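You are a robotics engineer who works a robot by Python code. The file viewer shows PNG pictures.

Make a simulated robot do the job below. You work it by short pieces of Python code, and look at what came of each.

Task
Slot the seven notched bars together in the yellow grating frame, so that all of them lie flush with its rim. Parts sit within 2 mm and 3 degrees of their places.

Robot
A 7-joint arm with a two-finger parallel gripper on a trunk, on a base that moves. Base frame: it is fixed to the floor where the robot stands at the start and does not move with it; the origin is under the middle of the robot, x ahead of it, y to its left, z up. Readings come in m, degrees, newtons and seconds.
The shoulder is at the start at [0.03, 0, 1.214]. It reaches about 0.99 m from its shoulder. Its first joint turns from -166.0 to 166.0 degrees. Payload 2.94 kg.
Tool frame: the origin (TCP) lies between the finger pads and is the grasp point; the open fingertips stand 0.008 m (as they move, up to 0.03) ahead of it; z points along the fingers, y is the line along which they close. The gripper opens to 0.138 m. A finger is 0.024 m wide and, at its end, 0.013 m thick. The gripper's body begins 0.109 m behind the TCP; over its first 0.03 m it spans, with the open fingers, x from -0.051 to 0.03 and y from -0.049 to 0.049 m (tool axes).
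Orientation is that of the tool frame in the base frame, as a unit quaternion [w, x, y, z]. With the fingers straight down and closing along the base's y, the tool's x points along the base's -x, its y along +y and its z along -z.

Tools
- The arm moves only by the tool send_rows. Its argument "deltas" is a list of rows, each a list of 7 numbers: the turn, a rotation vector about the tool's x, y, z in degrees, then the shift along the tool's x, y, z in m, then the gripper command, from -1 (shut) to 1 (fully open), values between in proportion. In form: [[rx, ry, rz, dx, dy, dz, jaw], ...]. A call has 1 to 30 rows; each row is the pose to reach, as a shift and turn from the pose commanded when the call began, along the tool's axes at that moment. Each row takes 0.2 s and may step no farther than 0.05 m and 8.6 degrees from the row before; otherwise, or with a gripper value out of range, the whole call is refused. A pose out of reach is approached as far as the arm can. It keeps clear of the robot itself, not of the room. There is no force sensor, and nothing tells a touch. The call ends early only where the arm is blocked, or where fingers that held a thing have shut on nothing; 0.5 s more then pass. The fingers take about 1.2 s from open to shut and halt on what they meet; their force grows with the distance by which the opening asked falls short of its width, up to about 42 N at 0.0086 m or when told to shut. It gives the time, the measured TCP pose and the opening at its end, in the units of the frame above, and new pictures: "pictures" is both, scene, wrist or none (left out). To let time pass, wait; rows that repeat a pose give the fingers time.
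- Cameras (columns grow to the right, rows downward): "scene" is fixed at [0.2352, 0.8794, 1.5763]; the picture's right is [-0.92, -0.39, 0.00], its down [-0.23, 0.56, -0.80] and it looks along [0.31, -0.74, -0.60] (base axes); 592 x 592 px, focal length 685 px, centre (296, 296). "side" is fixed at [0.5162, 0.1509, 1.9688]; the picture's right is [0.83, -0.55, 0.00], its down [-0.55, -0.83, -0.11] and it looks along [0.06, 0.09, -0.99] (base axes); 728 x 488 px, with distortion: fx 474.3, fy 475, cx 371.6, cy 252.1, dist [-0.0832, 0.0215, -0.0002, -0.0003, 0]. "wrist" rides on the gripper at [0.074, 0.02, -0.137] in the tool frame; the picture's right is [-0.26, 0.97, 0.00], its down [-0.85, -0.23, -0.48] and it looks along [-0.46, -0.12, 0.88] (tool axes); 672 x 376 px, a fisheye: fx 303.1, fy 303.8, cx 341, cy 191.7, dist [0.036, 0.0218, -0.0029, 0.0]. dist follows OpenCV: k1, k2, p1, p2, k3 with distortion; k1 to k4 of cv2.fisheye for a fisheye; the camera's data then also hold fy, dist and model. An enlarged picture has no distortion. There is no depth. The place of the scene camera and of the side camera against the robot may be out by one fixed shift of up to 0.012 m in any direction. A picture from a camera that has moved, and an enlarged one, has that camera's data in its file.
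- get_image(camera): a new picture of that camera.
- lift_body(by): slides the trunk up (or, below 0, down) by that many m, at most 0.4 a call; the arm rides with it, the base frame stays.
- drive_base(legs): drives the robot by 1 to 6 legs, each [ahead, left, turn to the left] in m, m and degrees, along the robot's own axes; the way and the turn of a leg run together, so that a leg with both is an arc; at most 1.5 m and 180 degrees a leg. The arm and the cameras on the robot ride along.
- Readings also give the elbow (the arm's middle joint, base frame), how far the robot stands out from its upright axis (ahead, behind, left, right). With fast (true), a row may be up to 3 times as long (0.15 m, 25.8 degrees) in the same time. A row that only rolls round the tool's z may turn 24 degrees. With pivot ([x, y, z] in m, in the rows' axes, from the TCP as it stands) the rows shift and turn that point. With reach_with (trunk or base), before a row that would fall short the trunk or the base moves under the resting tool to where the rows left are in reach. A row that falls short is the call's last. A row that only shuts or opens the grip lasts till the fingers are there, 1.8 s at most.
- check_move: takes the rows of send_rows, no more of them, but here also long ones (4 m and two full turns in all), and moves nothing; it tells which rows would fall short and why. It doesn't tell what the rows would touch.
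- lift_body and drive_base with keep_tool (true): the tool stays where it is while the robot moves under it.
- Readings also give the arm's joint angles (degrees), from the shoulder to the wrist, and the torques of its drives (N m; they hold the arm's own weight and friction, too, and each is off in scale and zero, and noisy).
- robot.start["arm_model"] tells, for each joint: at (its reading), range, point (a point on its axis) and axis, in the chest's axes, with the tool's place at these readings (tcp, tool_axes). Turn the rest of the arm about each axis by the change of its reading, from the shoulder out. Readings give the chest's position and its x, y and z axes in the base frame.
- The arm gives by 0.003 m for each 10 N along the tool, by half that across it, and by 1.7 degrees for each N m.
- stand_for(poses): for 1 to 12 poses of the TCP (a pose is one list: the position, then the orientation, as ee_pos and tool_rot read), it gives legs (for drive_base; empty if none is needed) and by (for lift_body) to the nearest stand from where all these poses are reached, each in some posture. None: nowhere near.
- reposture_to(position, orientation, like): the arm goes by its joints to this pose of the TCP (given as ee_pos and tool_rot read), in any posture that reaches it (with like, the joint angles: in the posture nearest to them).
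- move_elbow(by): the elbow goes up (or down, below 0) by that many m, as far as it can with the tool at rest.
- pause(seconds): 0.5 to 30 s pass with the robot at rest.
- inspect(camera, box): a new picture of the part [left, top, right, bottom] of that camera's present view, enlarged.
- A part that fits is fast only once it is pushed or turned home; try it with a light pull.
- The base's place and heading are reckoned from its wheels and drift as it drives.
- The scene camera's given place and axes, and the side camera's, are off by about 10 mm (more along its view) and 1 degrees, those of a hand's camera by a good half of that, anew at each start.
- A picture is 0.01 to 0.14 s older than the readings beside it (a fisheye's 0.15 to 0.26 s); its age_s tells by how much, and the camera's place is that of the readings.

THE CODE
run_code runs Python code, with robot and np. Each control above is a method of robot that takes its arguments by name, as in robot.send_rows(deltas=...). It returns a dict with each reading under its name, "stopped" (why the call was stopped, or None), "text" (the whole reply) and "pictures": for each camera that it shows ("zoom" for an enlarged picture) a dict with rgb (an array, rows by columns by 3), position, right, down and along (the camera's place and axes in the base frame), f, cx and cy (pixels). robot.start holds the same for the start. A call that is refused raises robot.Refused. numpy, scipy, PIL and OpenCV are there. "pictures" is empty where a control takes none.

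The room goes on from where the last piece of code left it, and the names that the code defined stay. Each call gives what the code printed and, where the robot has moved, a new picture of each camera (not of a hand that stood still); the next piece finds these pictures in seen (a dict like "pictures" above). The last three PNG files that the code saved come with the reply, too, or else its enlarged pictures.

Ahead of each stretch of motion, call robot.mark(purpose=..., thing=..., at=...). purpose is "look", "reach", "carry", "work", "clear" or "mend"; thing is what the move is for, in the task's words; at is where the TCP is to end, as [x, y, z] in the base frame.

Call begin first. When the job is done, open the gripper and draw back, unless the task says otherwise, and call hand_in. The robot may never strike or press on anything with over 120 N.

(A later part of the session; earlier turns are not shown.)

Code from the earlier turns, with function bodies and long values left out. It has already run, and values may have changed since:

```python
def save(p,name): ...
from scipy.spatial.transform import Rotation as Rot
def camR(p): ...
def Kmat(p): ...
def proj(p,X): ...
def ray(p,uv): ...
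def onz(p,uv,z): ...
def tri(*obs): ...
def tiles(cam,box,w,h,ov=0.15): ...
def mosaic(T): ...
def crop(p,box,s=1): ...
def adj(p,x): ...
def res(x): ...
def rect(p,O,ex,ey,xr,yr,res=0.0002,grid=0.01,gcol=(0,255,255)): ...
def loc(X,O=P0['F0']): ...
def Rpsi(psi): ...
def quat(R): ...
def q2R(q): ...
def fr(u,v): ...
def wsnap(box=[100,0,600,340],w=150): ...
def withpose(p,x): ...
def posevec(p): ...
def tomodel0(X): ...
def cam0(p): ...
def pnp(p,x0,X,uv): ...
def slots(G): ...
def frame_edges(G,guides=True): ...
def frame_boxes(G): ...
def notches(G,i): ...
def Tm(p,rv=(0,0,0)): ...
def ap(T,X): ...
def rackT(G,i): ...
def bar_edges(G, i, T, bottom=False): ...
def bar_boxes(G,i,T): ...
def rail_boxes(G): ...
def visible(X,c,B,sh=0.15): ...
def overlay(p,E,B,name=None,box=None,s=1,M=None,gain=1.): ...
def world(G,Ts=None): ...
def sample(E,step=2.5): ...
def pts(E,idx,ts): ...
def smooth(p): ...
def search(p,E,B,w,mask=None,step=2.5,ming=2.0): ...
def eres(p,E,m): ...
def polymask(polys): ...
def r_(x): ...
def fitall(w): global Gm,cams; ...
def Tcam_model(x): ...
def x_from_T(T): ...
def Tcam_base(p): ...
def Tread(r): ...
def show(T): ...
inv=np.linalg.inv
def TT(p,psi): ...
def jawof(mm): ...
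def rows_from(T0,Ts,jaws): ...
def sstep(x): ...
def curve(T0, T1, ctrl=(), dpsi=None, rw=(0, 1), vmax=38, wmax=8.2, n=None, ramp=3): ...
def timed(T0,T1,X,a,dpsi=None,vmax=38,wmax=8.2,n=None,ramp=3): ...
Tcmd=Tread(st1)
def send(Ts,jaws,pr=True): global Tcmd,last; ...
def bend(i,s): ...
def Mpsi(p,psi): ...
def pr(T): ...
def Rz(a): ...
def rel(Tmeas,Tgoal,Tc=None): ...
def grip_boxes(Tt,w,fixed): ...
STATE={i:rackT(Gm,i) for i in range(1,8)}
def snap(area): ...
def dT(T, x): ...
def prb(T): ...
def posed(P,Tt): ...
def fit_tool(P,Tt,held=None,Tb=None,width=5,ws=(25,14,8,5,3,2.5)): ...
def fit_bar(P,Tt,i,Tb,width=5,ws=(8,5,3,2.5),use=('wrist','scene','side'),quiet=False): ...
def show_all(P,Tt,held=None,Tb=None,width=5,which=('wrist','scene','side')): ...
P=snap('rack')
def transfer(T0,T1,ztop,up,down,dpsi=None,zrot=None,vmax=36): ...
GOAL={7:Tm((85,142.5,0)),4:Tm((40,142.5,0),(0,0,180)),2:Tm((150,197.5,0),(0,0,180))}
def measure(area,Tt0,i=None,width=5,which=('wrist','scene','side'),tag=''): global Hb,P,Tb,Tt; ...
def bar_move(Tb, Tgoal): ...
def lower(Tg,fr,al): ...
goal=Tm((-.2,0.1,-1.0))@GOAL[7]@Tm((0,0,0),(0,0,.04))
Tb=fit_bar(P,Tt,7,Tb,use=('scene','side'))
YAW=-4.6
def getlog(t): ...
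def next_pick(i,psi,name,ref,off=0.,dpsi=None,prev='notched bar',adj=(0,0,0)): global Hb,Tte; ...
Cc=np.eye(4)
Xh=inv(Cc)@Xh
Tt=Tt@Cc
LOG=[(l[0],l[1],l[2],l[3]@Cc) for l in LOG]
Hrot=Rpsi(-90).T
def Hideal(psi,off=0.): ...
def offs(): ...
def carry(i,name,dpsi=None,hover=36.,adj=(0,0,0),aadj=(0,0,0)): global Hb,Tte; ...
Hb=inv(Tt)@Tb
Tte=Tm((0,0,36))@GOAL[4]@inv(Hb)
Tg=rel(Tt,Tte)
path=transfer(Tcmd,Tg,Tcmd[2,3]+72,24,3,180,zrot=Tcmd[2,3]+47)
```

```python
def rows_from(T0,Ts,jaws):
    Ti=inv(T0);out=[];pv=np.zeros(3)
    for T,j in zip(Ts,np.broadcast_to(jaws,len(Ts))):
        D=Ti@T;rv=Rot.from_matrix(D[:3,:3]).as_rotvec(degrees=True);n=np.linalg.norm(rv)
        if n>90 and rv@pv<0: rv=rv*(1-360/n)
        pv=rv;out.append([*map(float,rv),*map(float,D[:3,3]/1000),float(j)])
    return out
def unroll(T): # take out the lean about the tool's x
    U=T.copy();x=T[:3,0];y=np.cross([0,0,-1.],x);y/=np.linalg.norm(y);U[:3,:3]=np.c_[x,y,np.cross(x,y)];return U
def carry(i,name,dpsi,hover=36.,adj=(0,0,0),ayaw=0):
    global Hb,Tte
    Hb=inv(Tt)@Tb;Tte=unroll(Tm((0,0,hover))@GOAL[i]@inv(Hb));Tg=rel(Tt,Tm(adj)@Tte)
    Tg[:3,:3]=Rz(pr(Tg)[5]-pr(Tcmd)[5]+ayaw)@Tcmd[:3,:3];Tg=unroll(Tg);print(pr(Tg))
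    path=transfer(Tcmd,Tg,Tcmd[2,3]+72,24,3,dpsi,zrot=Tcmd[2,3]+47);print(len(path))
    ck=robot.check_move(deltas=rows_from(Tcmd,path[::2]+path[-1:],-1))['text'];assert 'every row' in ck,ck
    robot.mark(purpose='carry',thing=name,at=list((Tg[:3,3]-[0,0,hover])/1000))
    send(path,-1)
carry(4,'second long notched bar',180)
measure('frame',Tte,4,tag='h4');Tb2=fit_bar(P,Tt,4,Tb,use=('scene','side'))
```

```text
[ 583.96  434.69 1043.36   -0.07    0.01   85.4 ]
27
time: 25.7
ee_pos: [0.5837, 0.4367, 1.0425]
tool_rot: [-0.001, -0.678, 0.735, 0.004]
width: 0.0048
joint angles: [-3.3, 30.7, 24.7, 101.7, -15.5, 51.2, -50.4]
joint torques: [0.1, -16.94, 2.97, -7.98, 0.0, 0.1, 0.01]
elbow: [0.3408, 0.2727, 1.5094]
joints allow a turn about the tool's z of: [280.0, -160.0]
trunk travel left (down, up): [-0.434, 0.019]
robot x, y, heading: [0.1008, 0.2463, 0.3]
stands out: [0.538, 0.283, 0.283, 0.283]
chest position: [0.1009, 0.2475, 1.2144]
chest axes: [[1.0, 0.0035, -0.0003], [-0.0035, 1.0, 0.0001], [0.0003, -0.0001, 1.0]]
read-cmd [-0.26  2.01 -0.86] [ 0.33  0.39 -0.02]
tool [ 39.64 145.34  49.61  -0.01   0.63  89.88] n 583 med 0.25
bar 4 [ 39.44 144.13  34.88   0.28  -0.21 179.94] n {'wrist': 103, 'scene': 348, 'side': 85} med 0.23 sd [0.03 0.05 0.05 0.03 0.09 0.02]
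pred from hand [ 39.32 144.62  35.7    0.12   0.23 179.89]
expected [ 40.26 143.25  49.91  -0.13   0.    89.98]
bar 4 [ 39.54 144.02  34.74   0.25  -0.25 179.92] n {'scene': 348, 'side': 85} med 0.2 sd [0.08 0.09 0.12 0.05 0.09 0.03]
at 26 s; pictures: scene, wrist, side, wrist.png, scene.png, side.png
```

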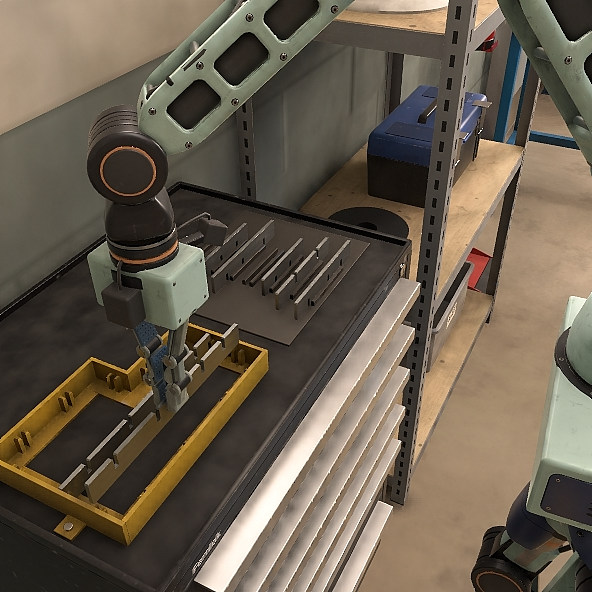

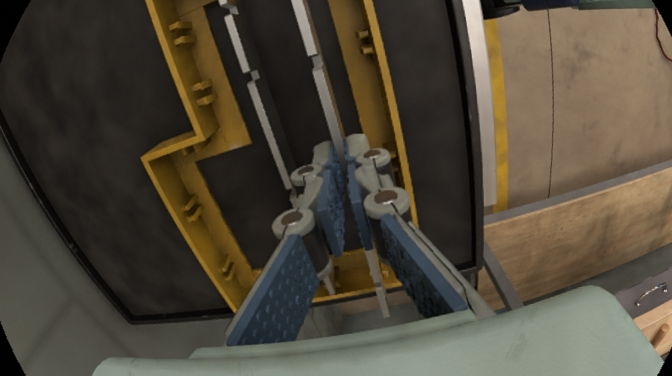

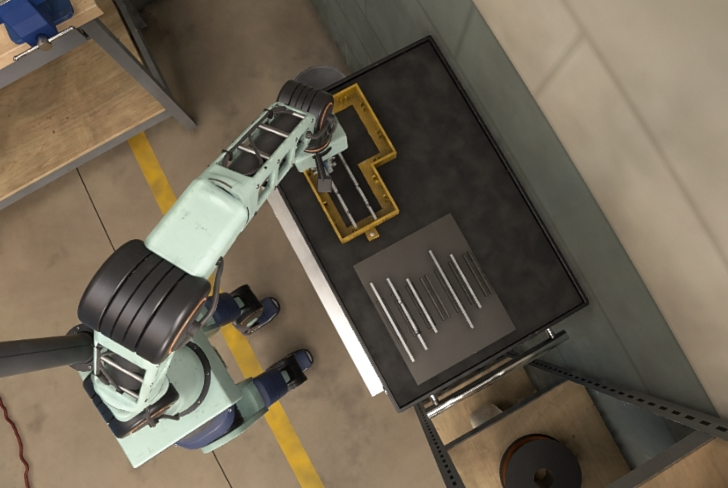

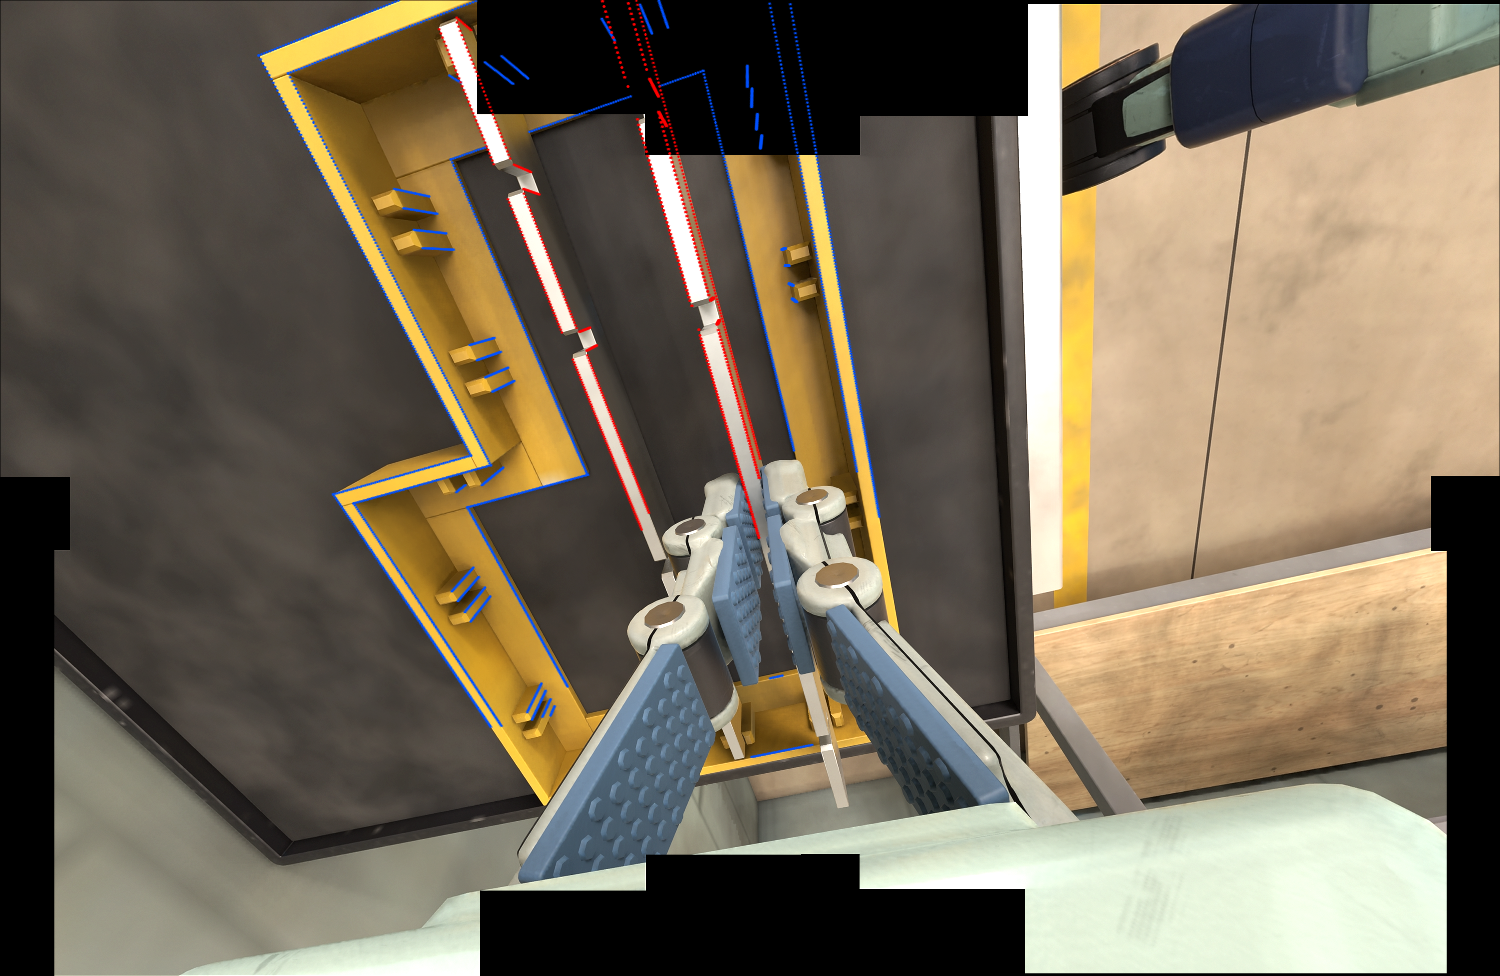

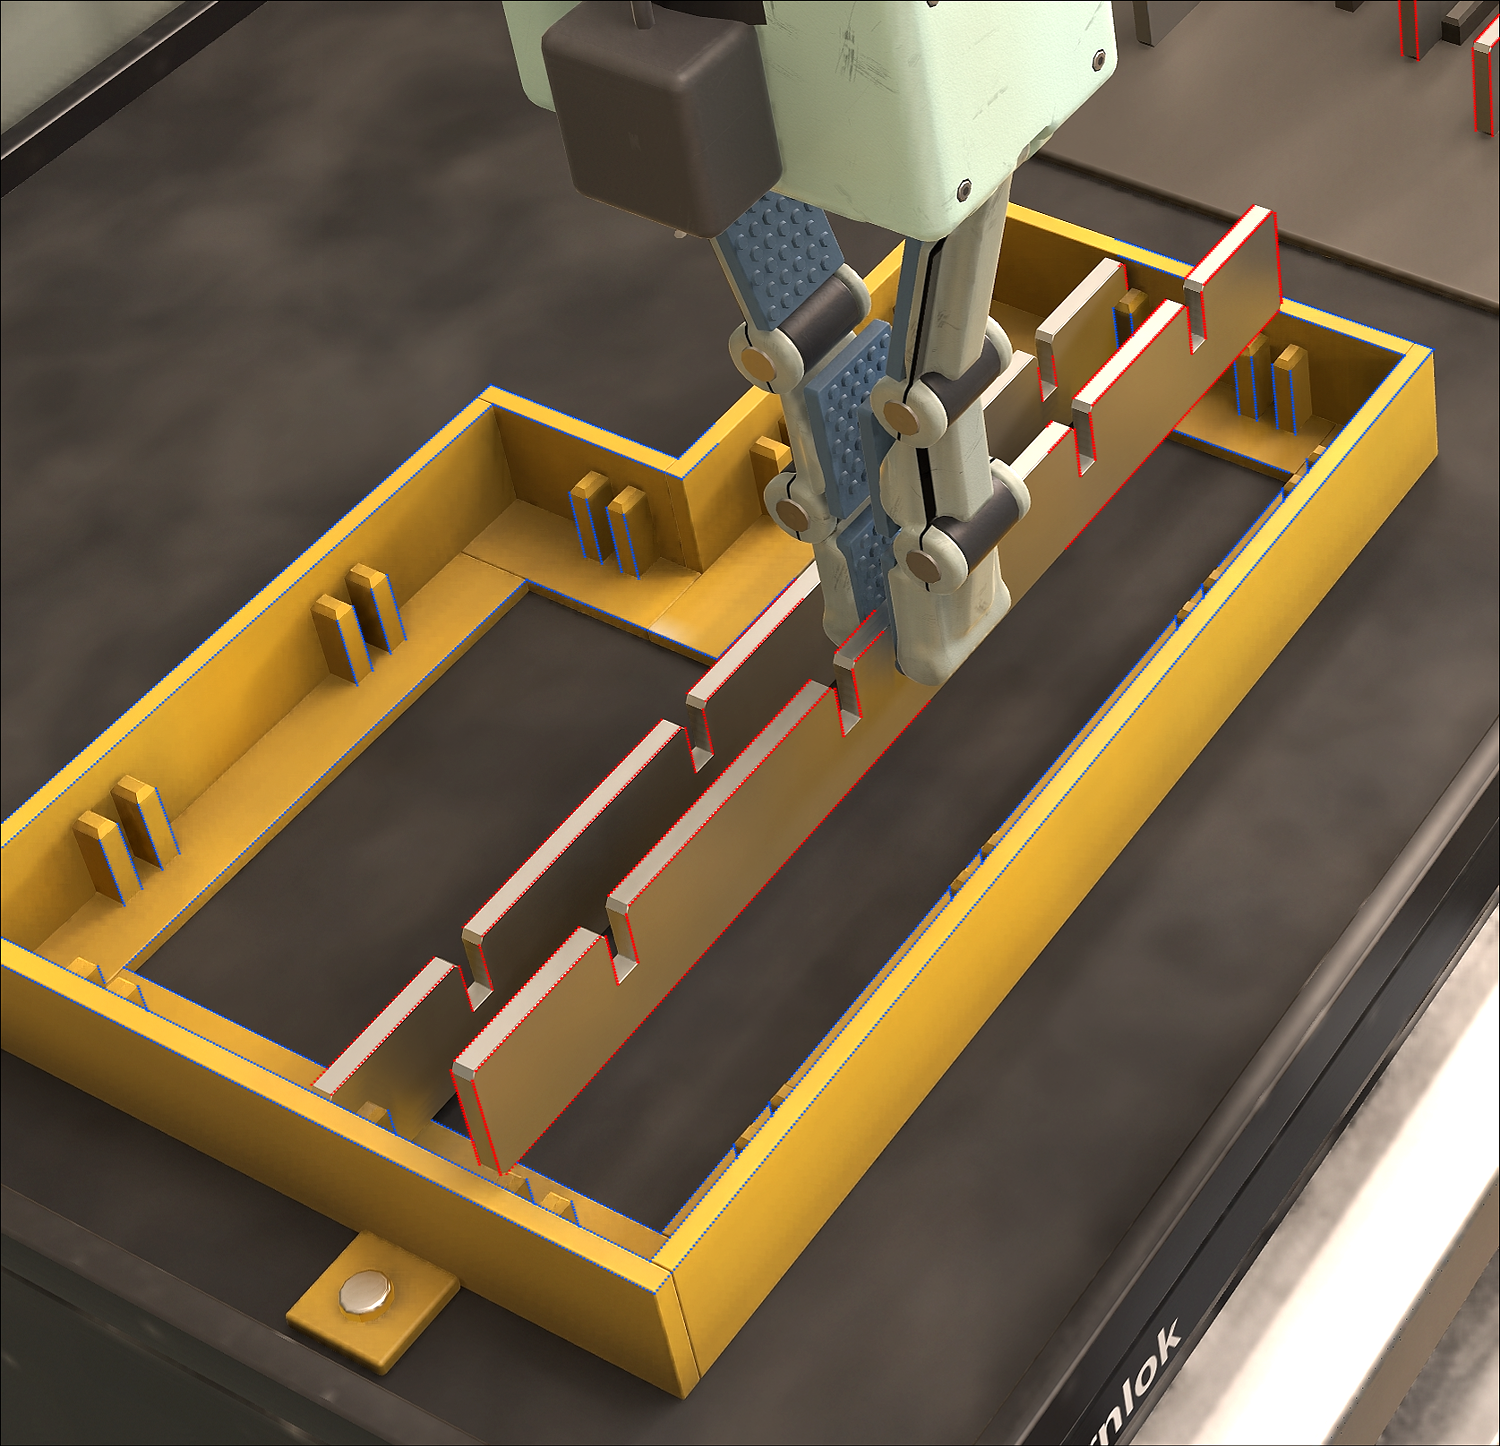

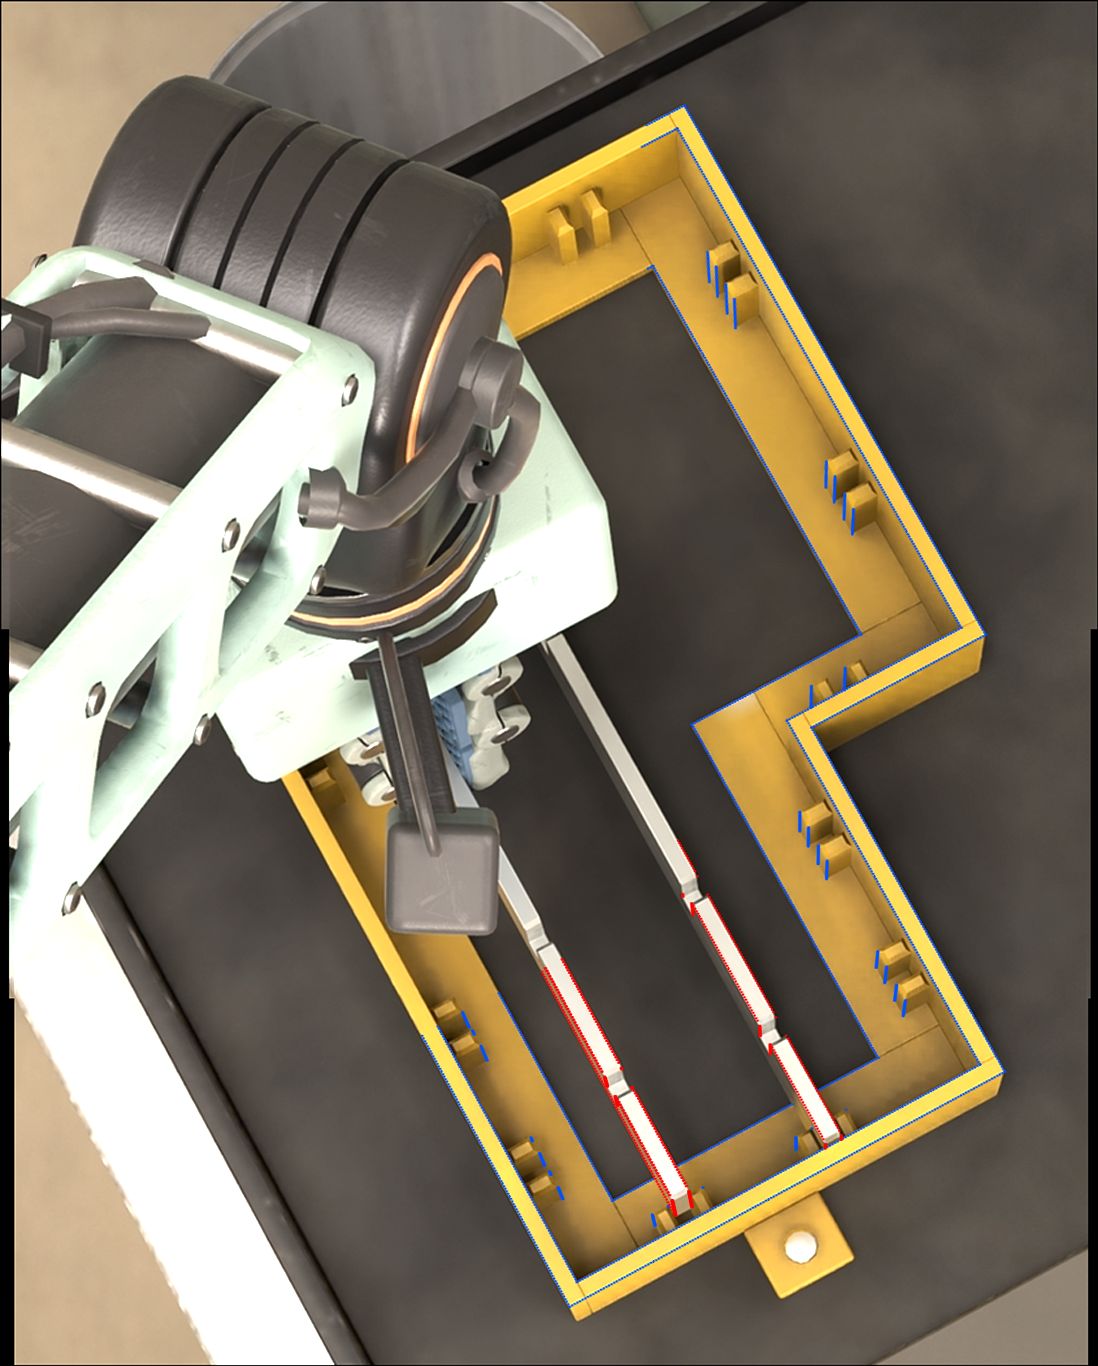

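```python
def insert(i,gain=.85,press=.7,tgt=(0,0)):
    global Hb
    Hb=inv(Tt)@Tb;G=Tm((*tgt,0))@GOAL[i]
    e=np.r_[Tb[:3,3]-G[:3,3],Rot.from_matrix(Tb[:3,:3]@G[:3,:3].T).as_rotvec(degrees=True)]*(1-gain);e[2]=-press
    Tg=bar_move(Tb,dT(G,e))
    send(lower(Tg,[.03,.10,.20,.32,.45,.60,.77,.92,1],[1]*9),-1)
insert(4,tgt=(0,.1))
measure('frame',GOAL[4]@inv(Hb),4,which=['scene'],tag='s4');Tb2=fit_bar(P,Tt,4,Tb,use=('scene','side'))
```

```text
time: 27.8
ee_pos: [0.5839, 0.4346, 1.0067]
tool_rot: [-0.002, -0.678, 0.735, 0.0]
width: 0.0048
joint angles: [-4.5, 33.9, 23.2, 103.0, -17.6, 46.7, -48.8]
joint torques: [0.25, -16.46, 1.79, -7.54, -0.38, 0.19, 0.08]
elbow: [0.3566, 0.2768, 1.4951]
joints allow a turn about the tool's z of: [280.0, -160.0]
trunk travel left (down, up): [-0.434, 0.019]
robot x, y, heading: [0.1007, 0.2463, 0.3]
stands out: [0.538, 0.283, 0.283, 0.283]
chest position: [0.1004, 0.2475, 1.2145]
chest axes: [[1.0, 0.0035, 0.0002], [-0.0035, 1.0, 0.0001], [-0.0002, -0.0001, 1.0]]
read-cmd [-0.48  1.18 -1.07] [ 0.14 -0.03 -0.07]
tool [ 40.71 143.02  15.05  -0.31   0.54  89.94] n 520 med 0.26
bar 4 [ 40.67 142.36  -0.36  -0.05  -0.37 179.95] n {'wrist': 104, 'scene': 302, 'side': 82} med 0.23 sd [0.03 0.05 0.06 0.04 0.09 0.02]
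pred from hand [  40.54  141.73    0.33   -0.02   -0.3  -180.  ]
expected [ 40.25 143.79  14.72  -0.29   0.84  89.94]
bar 4 [ 40.36 142.66   0.1    0.02  -0.46 180.  ] n {'scene': 302, 'side': 80} med 0.01 sd [0.09 0.1  0.14 0.06 0.09 0.03]
at 28 s; pictures: scene, wrist, side, scene.png
```

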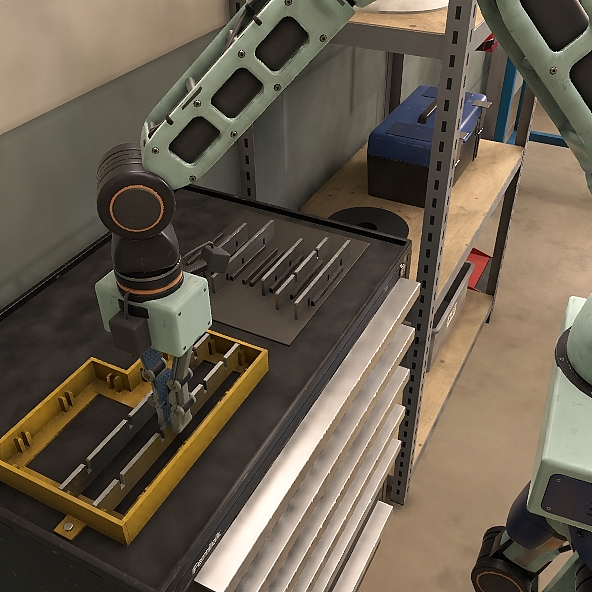

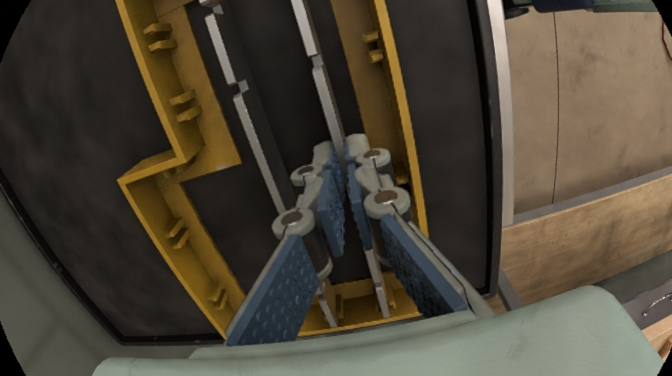

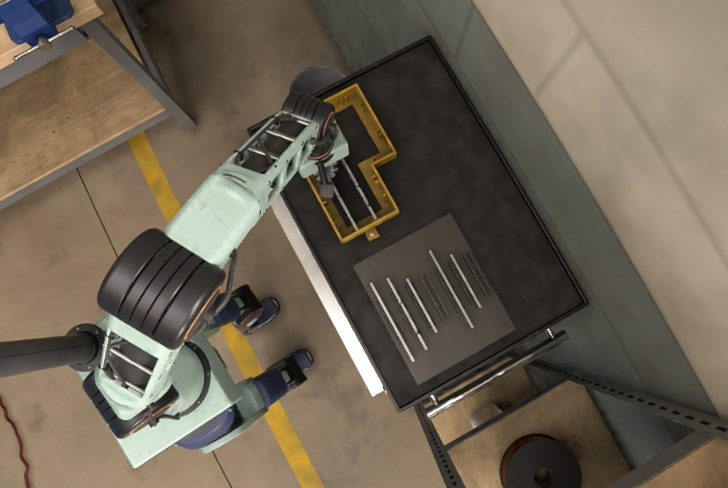

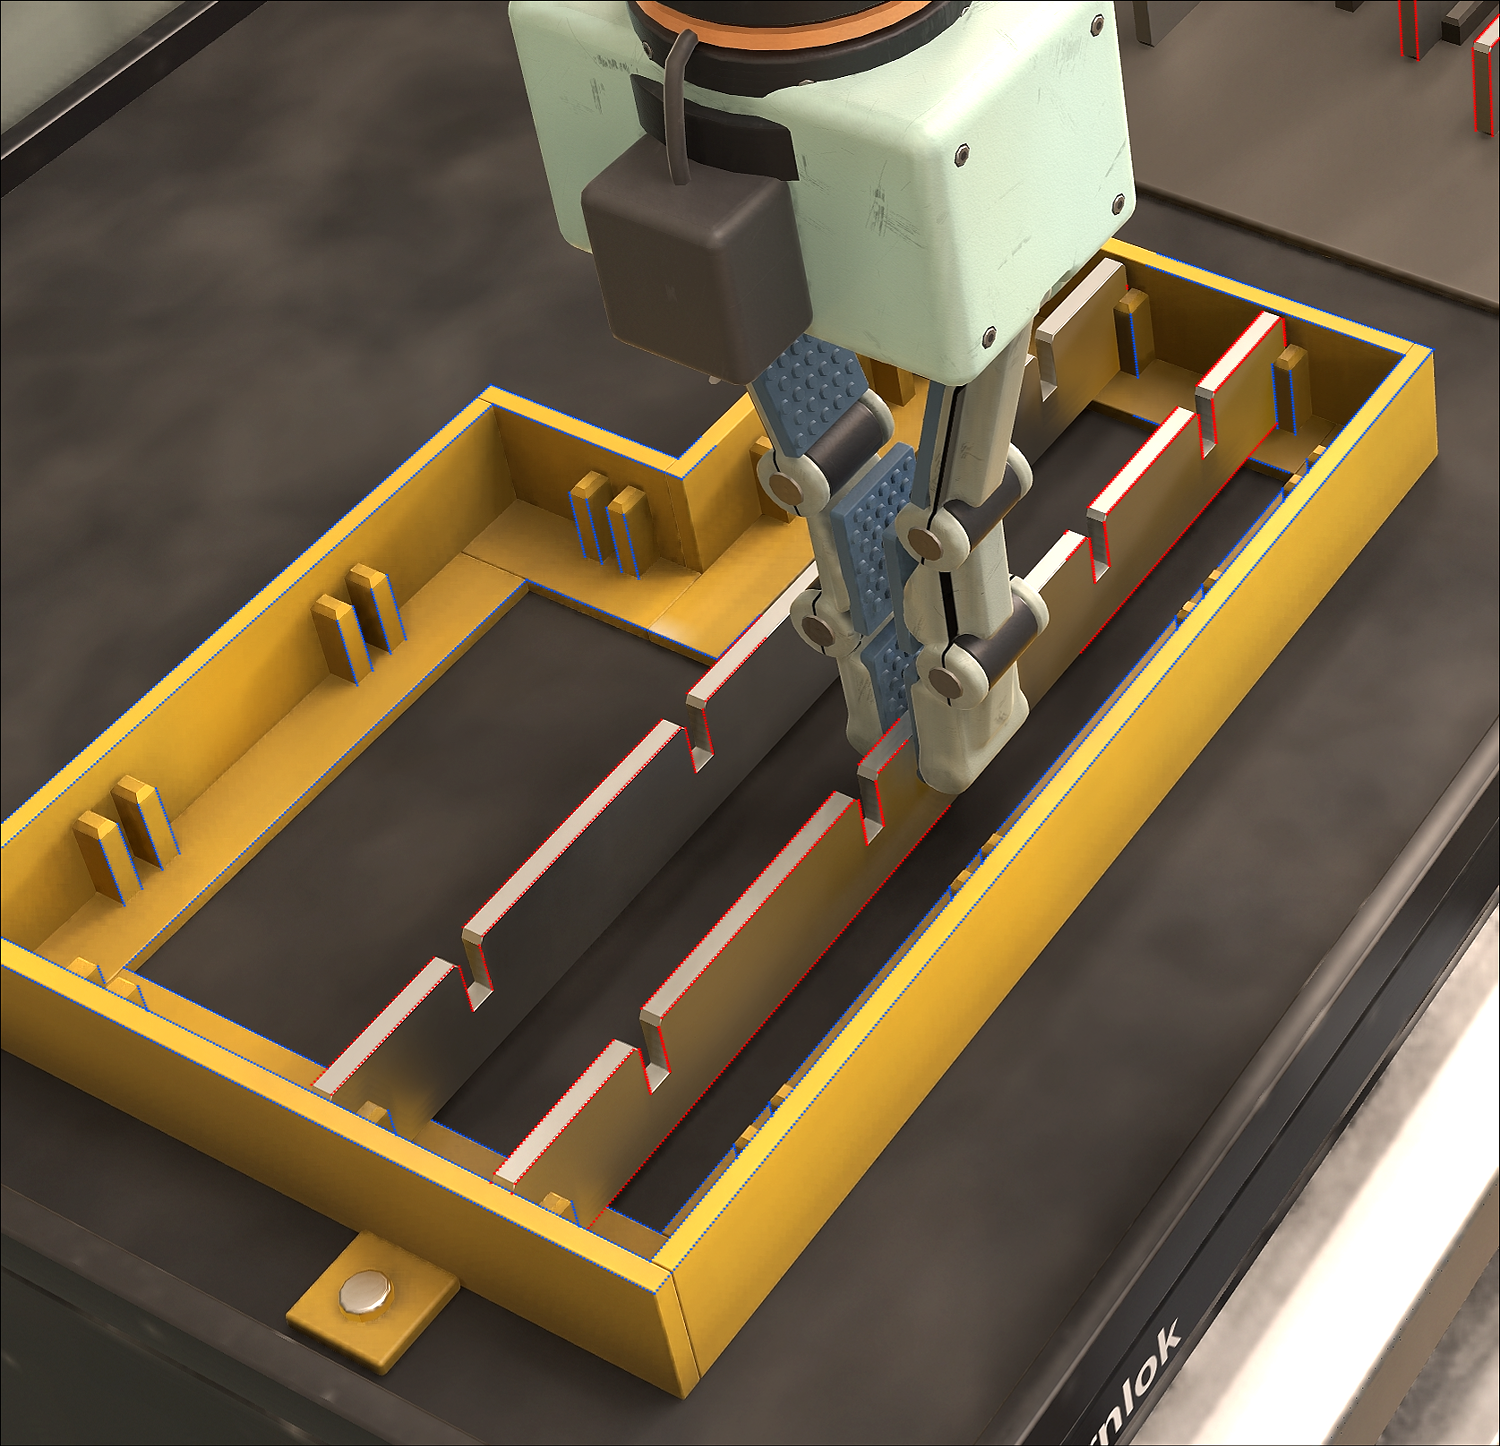

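```python
STATE[4]=Tb2;offs()
def next_pick(i,psi,name,prev,o,off=0.,dpsi=None):
    global Hb,Tte
    Hb=Hideal(psi,off);Tte=STATE[i]@inv(Hb)
    Tg=TT(Rz(YAW)@Tte[:3,3]+o,psi-4.57);print('grasp',pr(Tg))
    path=transfer(Tcmd,Tg,Tg[2,3]+58,16,20,dpsi,zrot=Tg[2,3]+30,vmax=40);print(len(path))
    ck=robot.check_move(deltas=rows_from(Tcmd,path[:30],jawof(22)))['text'];assert 'every row' in ck,ck
    robot.mark(purpose='clear',thing=prev,at=list(Tcmd[:3,3]/1000))
    send([Tcmd],jawof(22),False)
    robot.mark(purpose='reach',thing=name,at=list(Tg[:3,3]/1000))
    send(path+[Tg],[jawof(22)]*len(path)+[-1])
next_pick(2,90,'short lower notched bar','second long notched bar',[532.2,294.3,993.4])
measure('rack',Tte,2,which=['wrist'],tag='g2')
```

```text
pre7 cmd [534.1 295.1 995. ] read [532.7 297.8 993.1] ang [ 0.2  0.  -4.4]
g7 cmd [533.2 294.2 993.4] read [530.7 296.7 994. ] ang [ 0.11  0.11 -4.56]
h7 cmd [531.9 295.1 995.2] read [532.3 296.2 993.3] ang [-0.12  0.02 -4.51]
m7 cmd [533.  294.9 996. ] read [531.8 296.5 993.8] ang [ 0.01 -0.1  -4.57]
s7 cmd [532.7 294.6 992.8] read [531.3 295.5 992.4] ang [ 0.04 -0.12 -4.62]
g4 cmd [532.3 295.1 993.4] read [531.2 296.3 993.3] ang [-0.03  0.09 -4.58]
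h4 cmd [532.8 293.  993.7] read [532.5 295.  992.9] ang [-0.06 -0.62 -4.48]
s4 cmd [532.3 294.1 992.7] read [531.8 295.3 991.6] ang [ 0.02 -0.34 -4.49]
grasp [ 563.76  101.15 1007.4     0.      0.     85.43]
15
time: 32.7
ee_pos: [0.5637, 0.1037, 1.0059]
tool_rot: [-0.002, -0.678, 0.735, 0.0]
width: 0.0045
joint angles: [32.8, 28.9, 17.3, 110.4, -12.5, 42.5, -93.4]
joint torques: [-0.15, -15.08, 1.79, -7.07, -0.13, -0.03, 0.05]
elbow: [0.3096, 0.1469, 1.5135]
joints allow a turn about the tool's z of: [330.0, -120.0]
trunk travel left (down, up): [-0.434, 0.019]
robot x, y, heading: [0.1008, 0.2463, 0.3]
stands out: [0.513, 0.283, 0.283, 0.283]
chest position: [0.1007, 0.2476, 1.2144]
chest axes: [[1.0, 0.0035, -0.0001], [-0.0035, 1.0, 0.0], [0.0001, 0.0, 1.0]]
read-cmd [-0.06  2.55 -1.5 ] [-0.16  0.17 -0.05]
tool [  46.78 -189.52   12.68   -0.09    0.29   89.99] n 289 med 0.25
bar 2 [  46.47 -189.87    0.23    0.06   -0.87   -0.03] n {'wrist': 90, 'scene': 140, 'side': 34} med 0.25 sd [0.04 0.16 0.11 0.11 0.11 0.04]
pred from hand [  46.71 -189.54   -1.32   -0.09    0.29   -0.01]
expected [  46.95 -190.     14.      0.      0.     90.  ]
at 33 s; pictures: scene, wrist, side, wrist.png
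```

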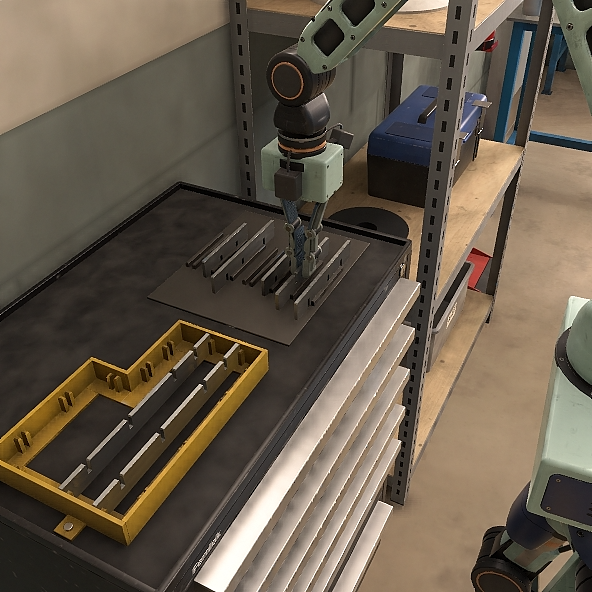

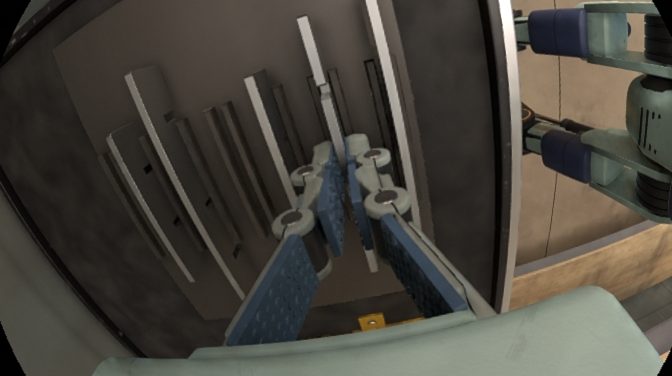

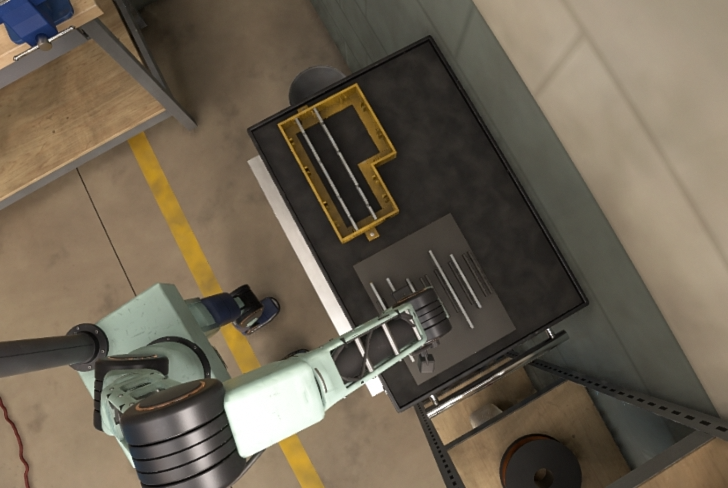

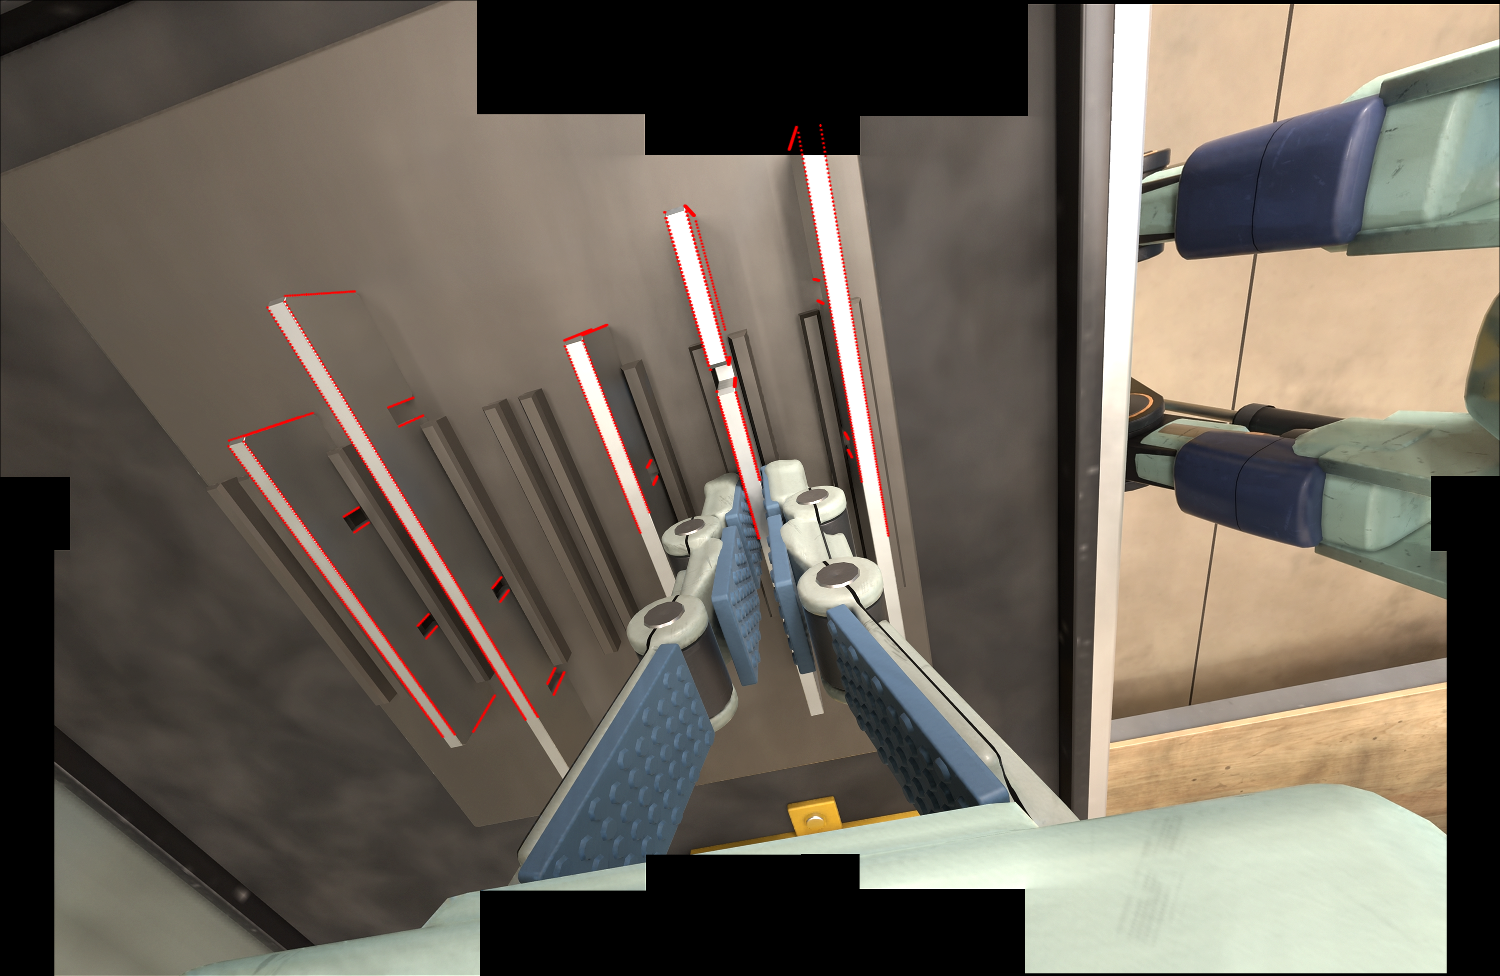

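```python
carry(2,'short lower notched bar',-180,adj=(.3,.7,0))
measure('frame',Tte,2,which=['wrist','scene'],tag='h2');Tb2=fit_bar(P,Tt,2,Tb,use=('scene','side'))
```

```text
[ 697.51  478.99 1043.17    0.      0.    -94.54]
27
time: 38.8
ee_pos: [0.6968, 0.482, 1.0414]
tool_rot: [0.001, 0.735, 0.678, 0.0]
width: 0.0045
joint angles: [-29.5, 46.7, -12.6, 70.5, 10.0, 63.8, 111.3]
joint torques: [0.32, -21.3, -1.51, -8.78, -0.08, -0.08, 0.03]
elbow: [0.3822, 0.3803, 1.4382]
joints allow a turn about the tool's z of: [80.0, -320.0]
trunk travel left (down, up): [-0.434, 0.019]
robot x, y, heading: [0.1008, 0.2463, 0.3]
stands out: [0.646, 0.283, 0.327, 0.283]
chest position: [0.1008, 0.2476, 1.2144]
chest axes: [[1.0, 0.0035, -0.0002], [-0.0035, 1.0, 0.0], [0.0002, 0.0, 1.0]]
read-cmd [-0.71  3.01 -1.77] [-0.08 -0.08 -0.08]
tool [149.28 197.22  47.68  -0.08  -0.12 -89.64] n 553 med 0.25
bar 2 [ 149.03  197.87   35.32   -0.11   -0.41 -179.98] n {'wrist': 92, 'scene': 220, 'side': 135} med 0.3 sd [0.03 0.04 0.04 0.04 0.11 0.03]
pred from hand [ 149.56  197.54   35.23   -0.23    1.03 -179.66]
expected [149.5  197.13  48.45   0.14   0.   -89.97]
bar 2 [ 148.98  197.88   35.36   -0.1    -0.56 -179.97] n {'scene': 220, 'side': 135} med 0.25 sd [0.07 0.06 0.08 0.06 0.1  0.05]
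at 39 s; pictures: scene, wrist, side, wrist.png, scene.png
```

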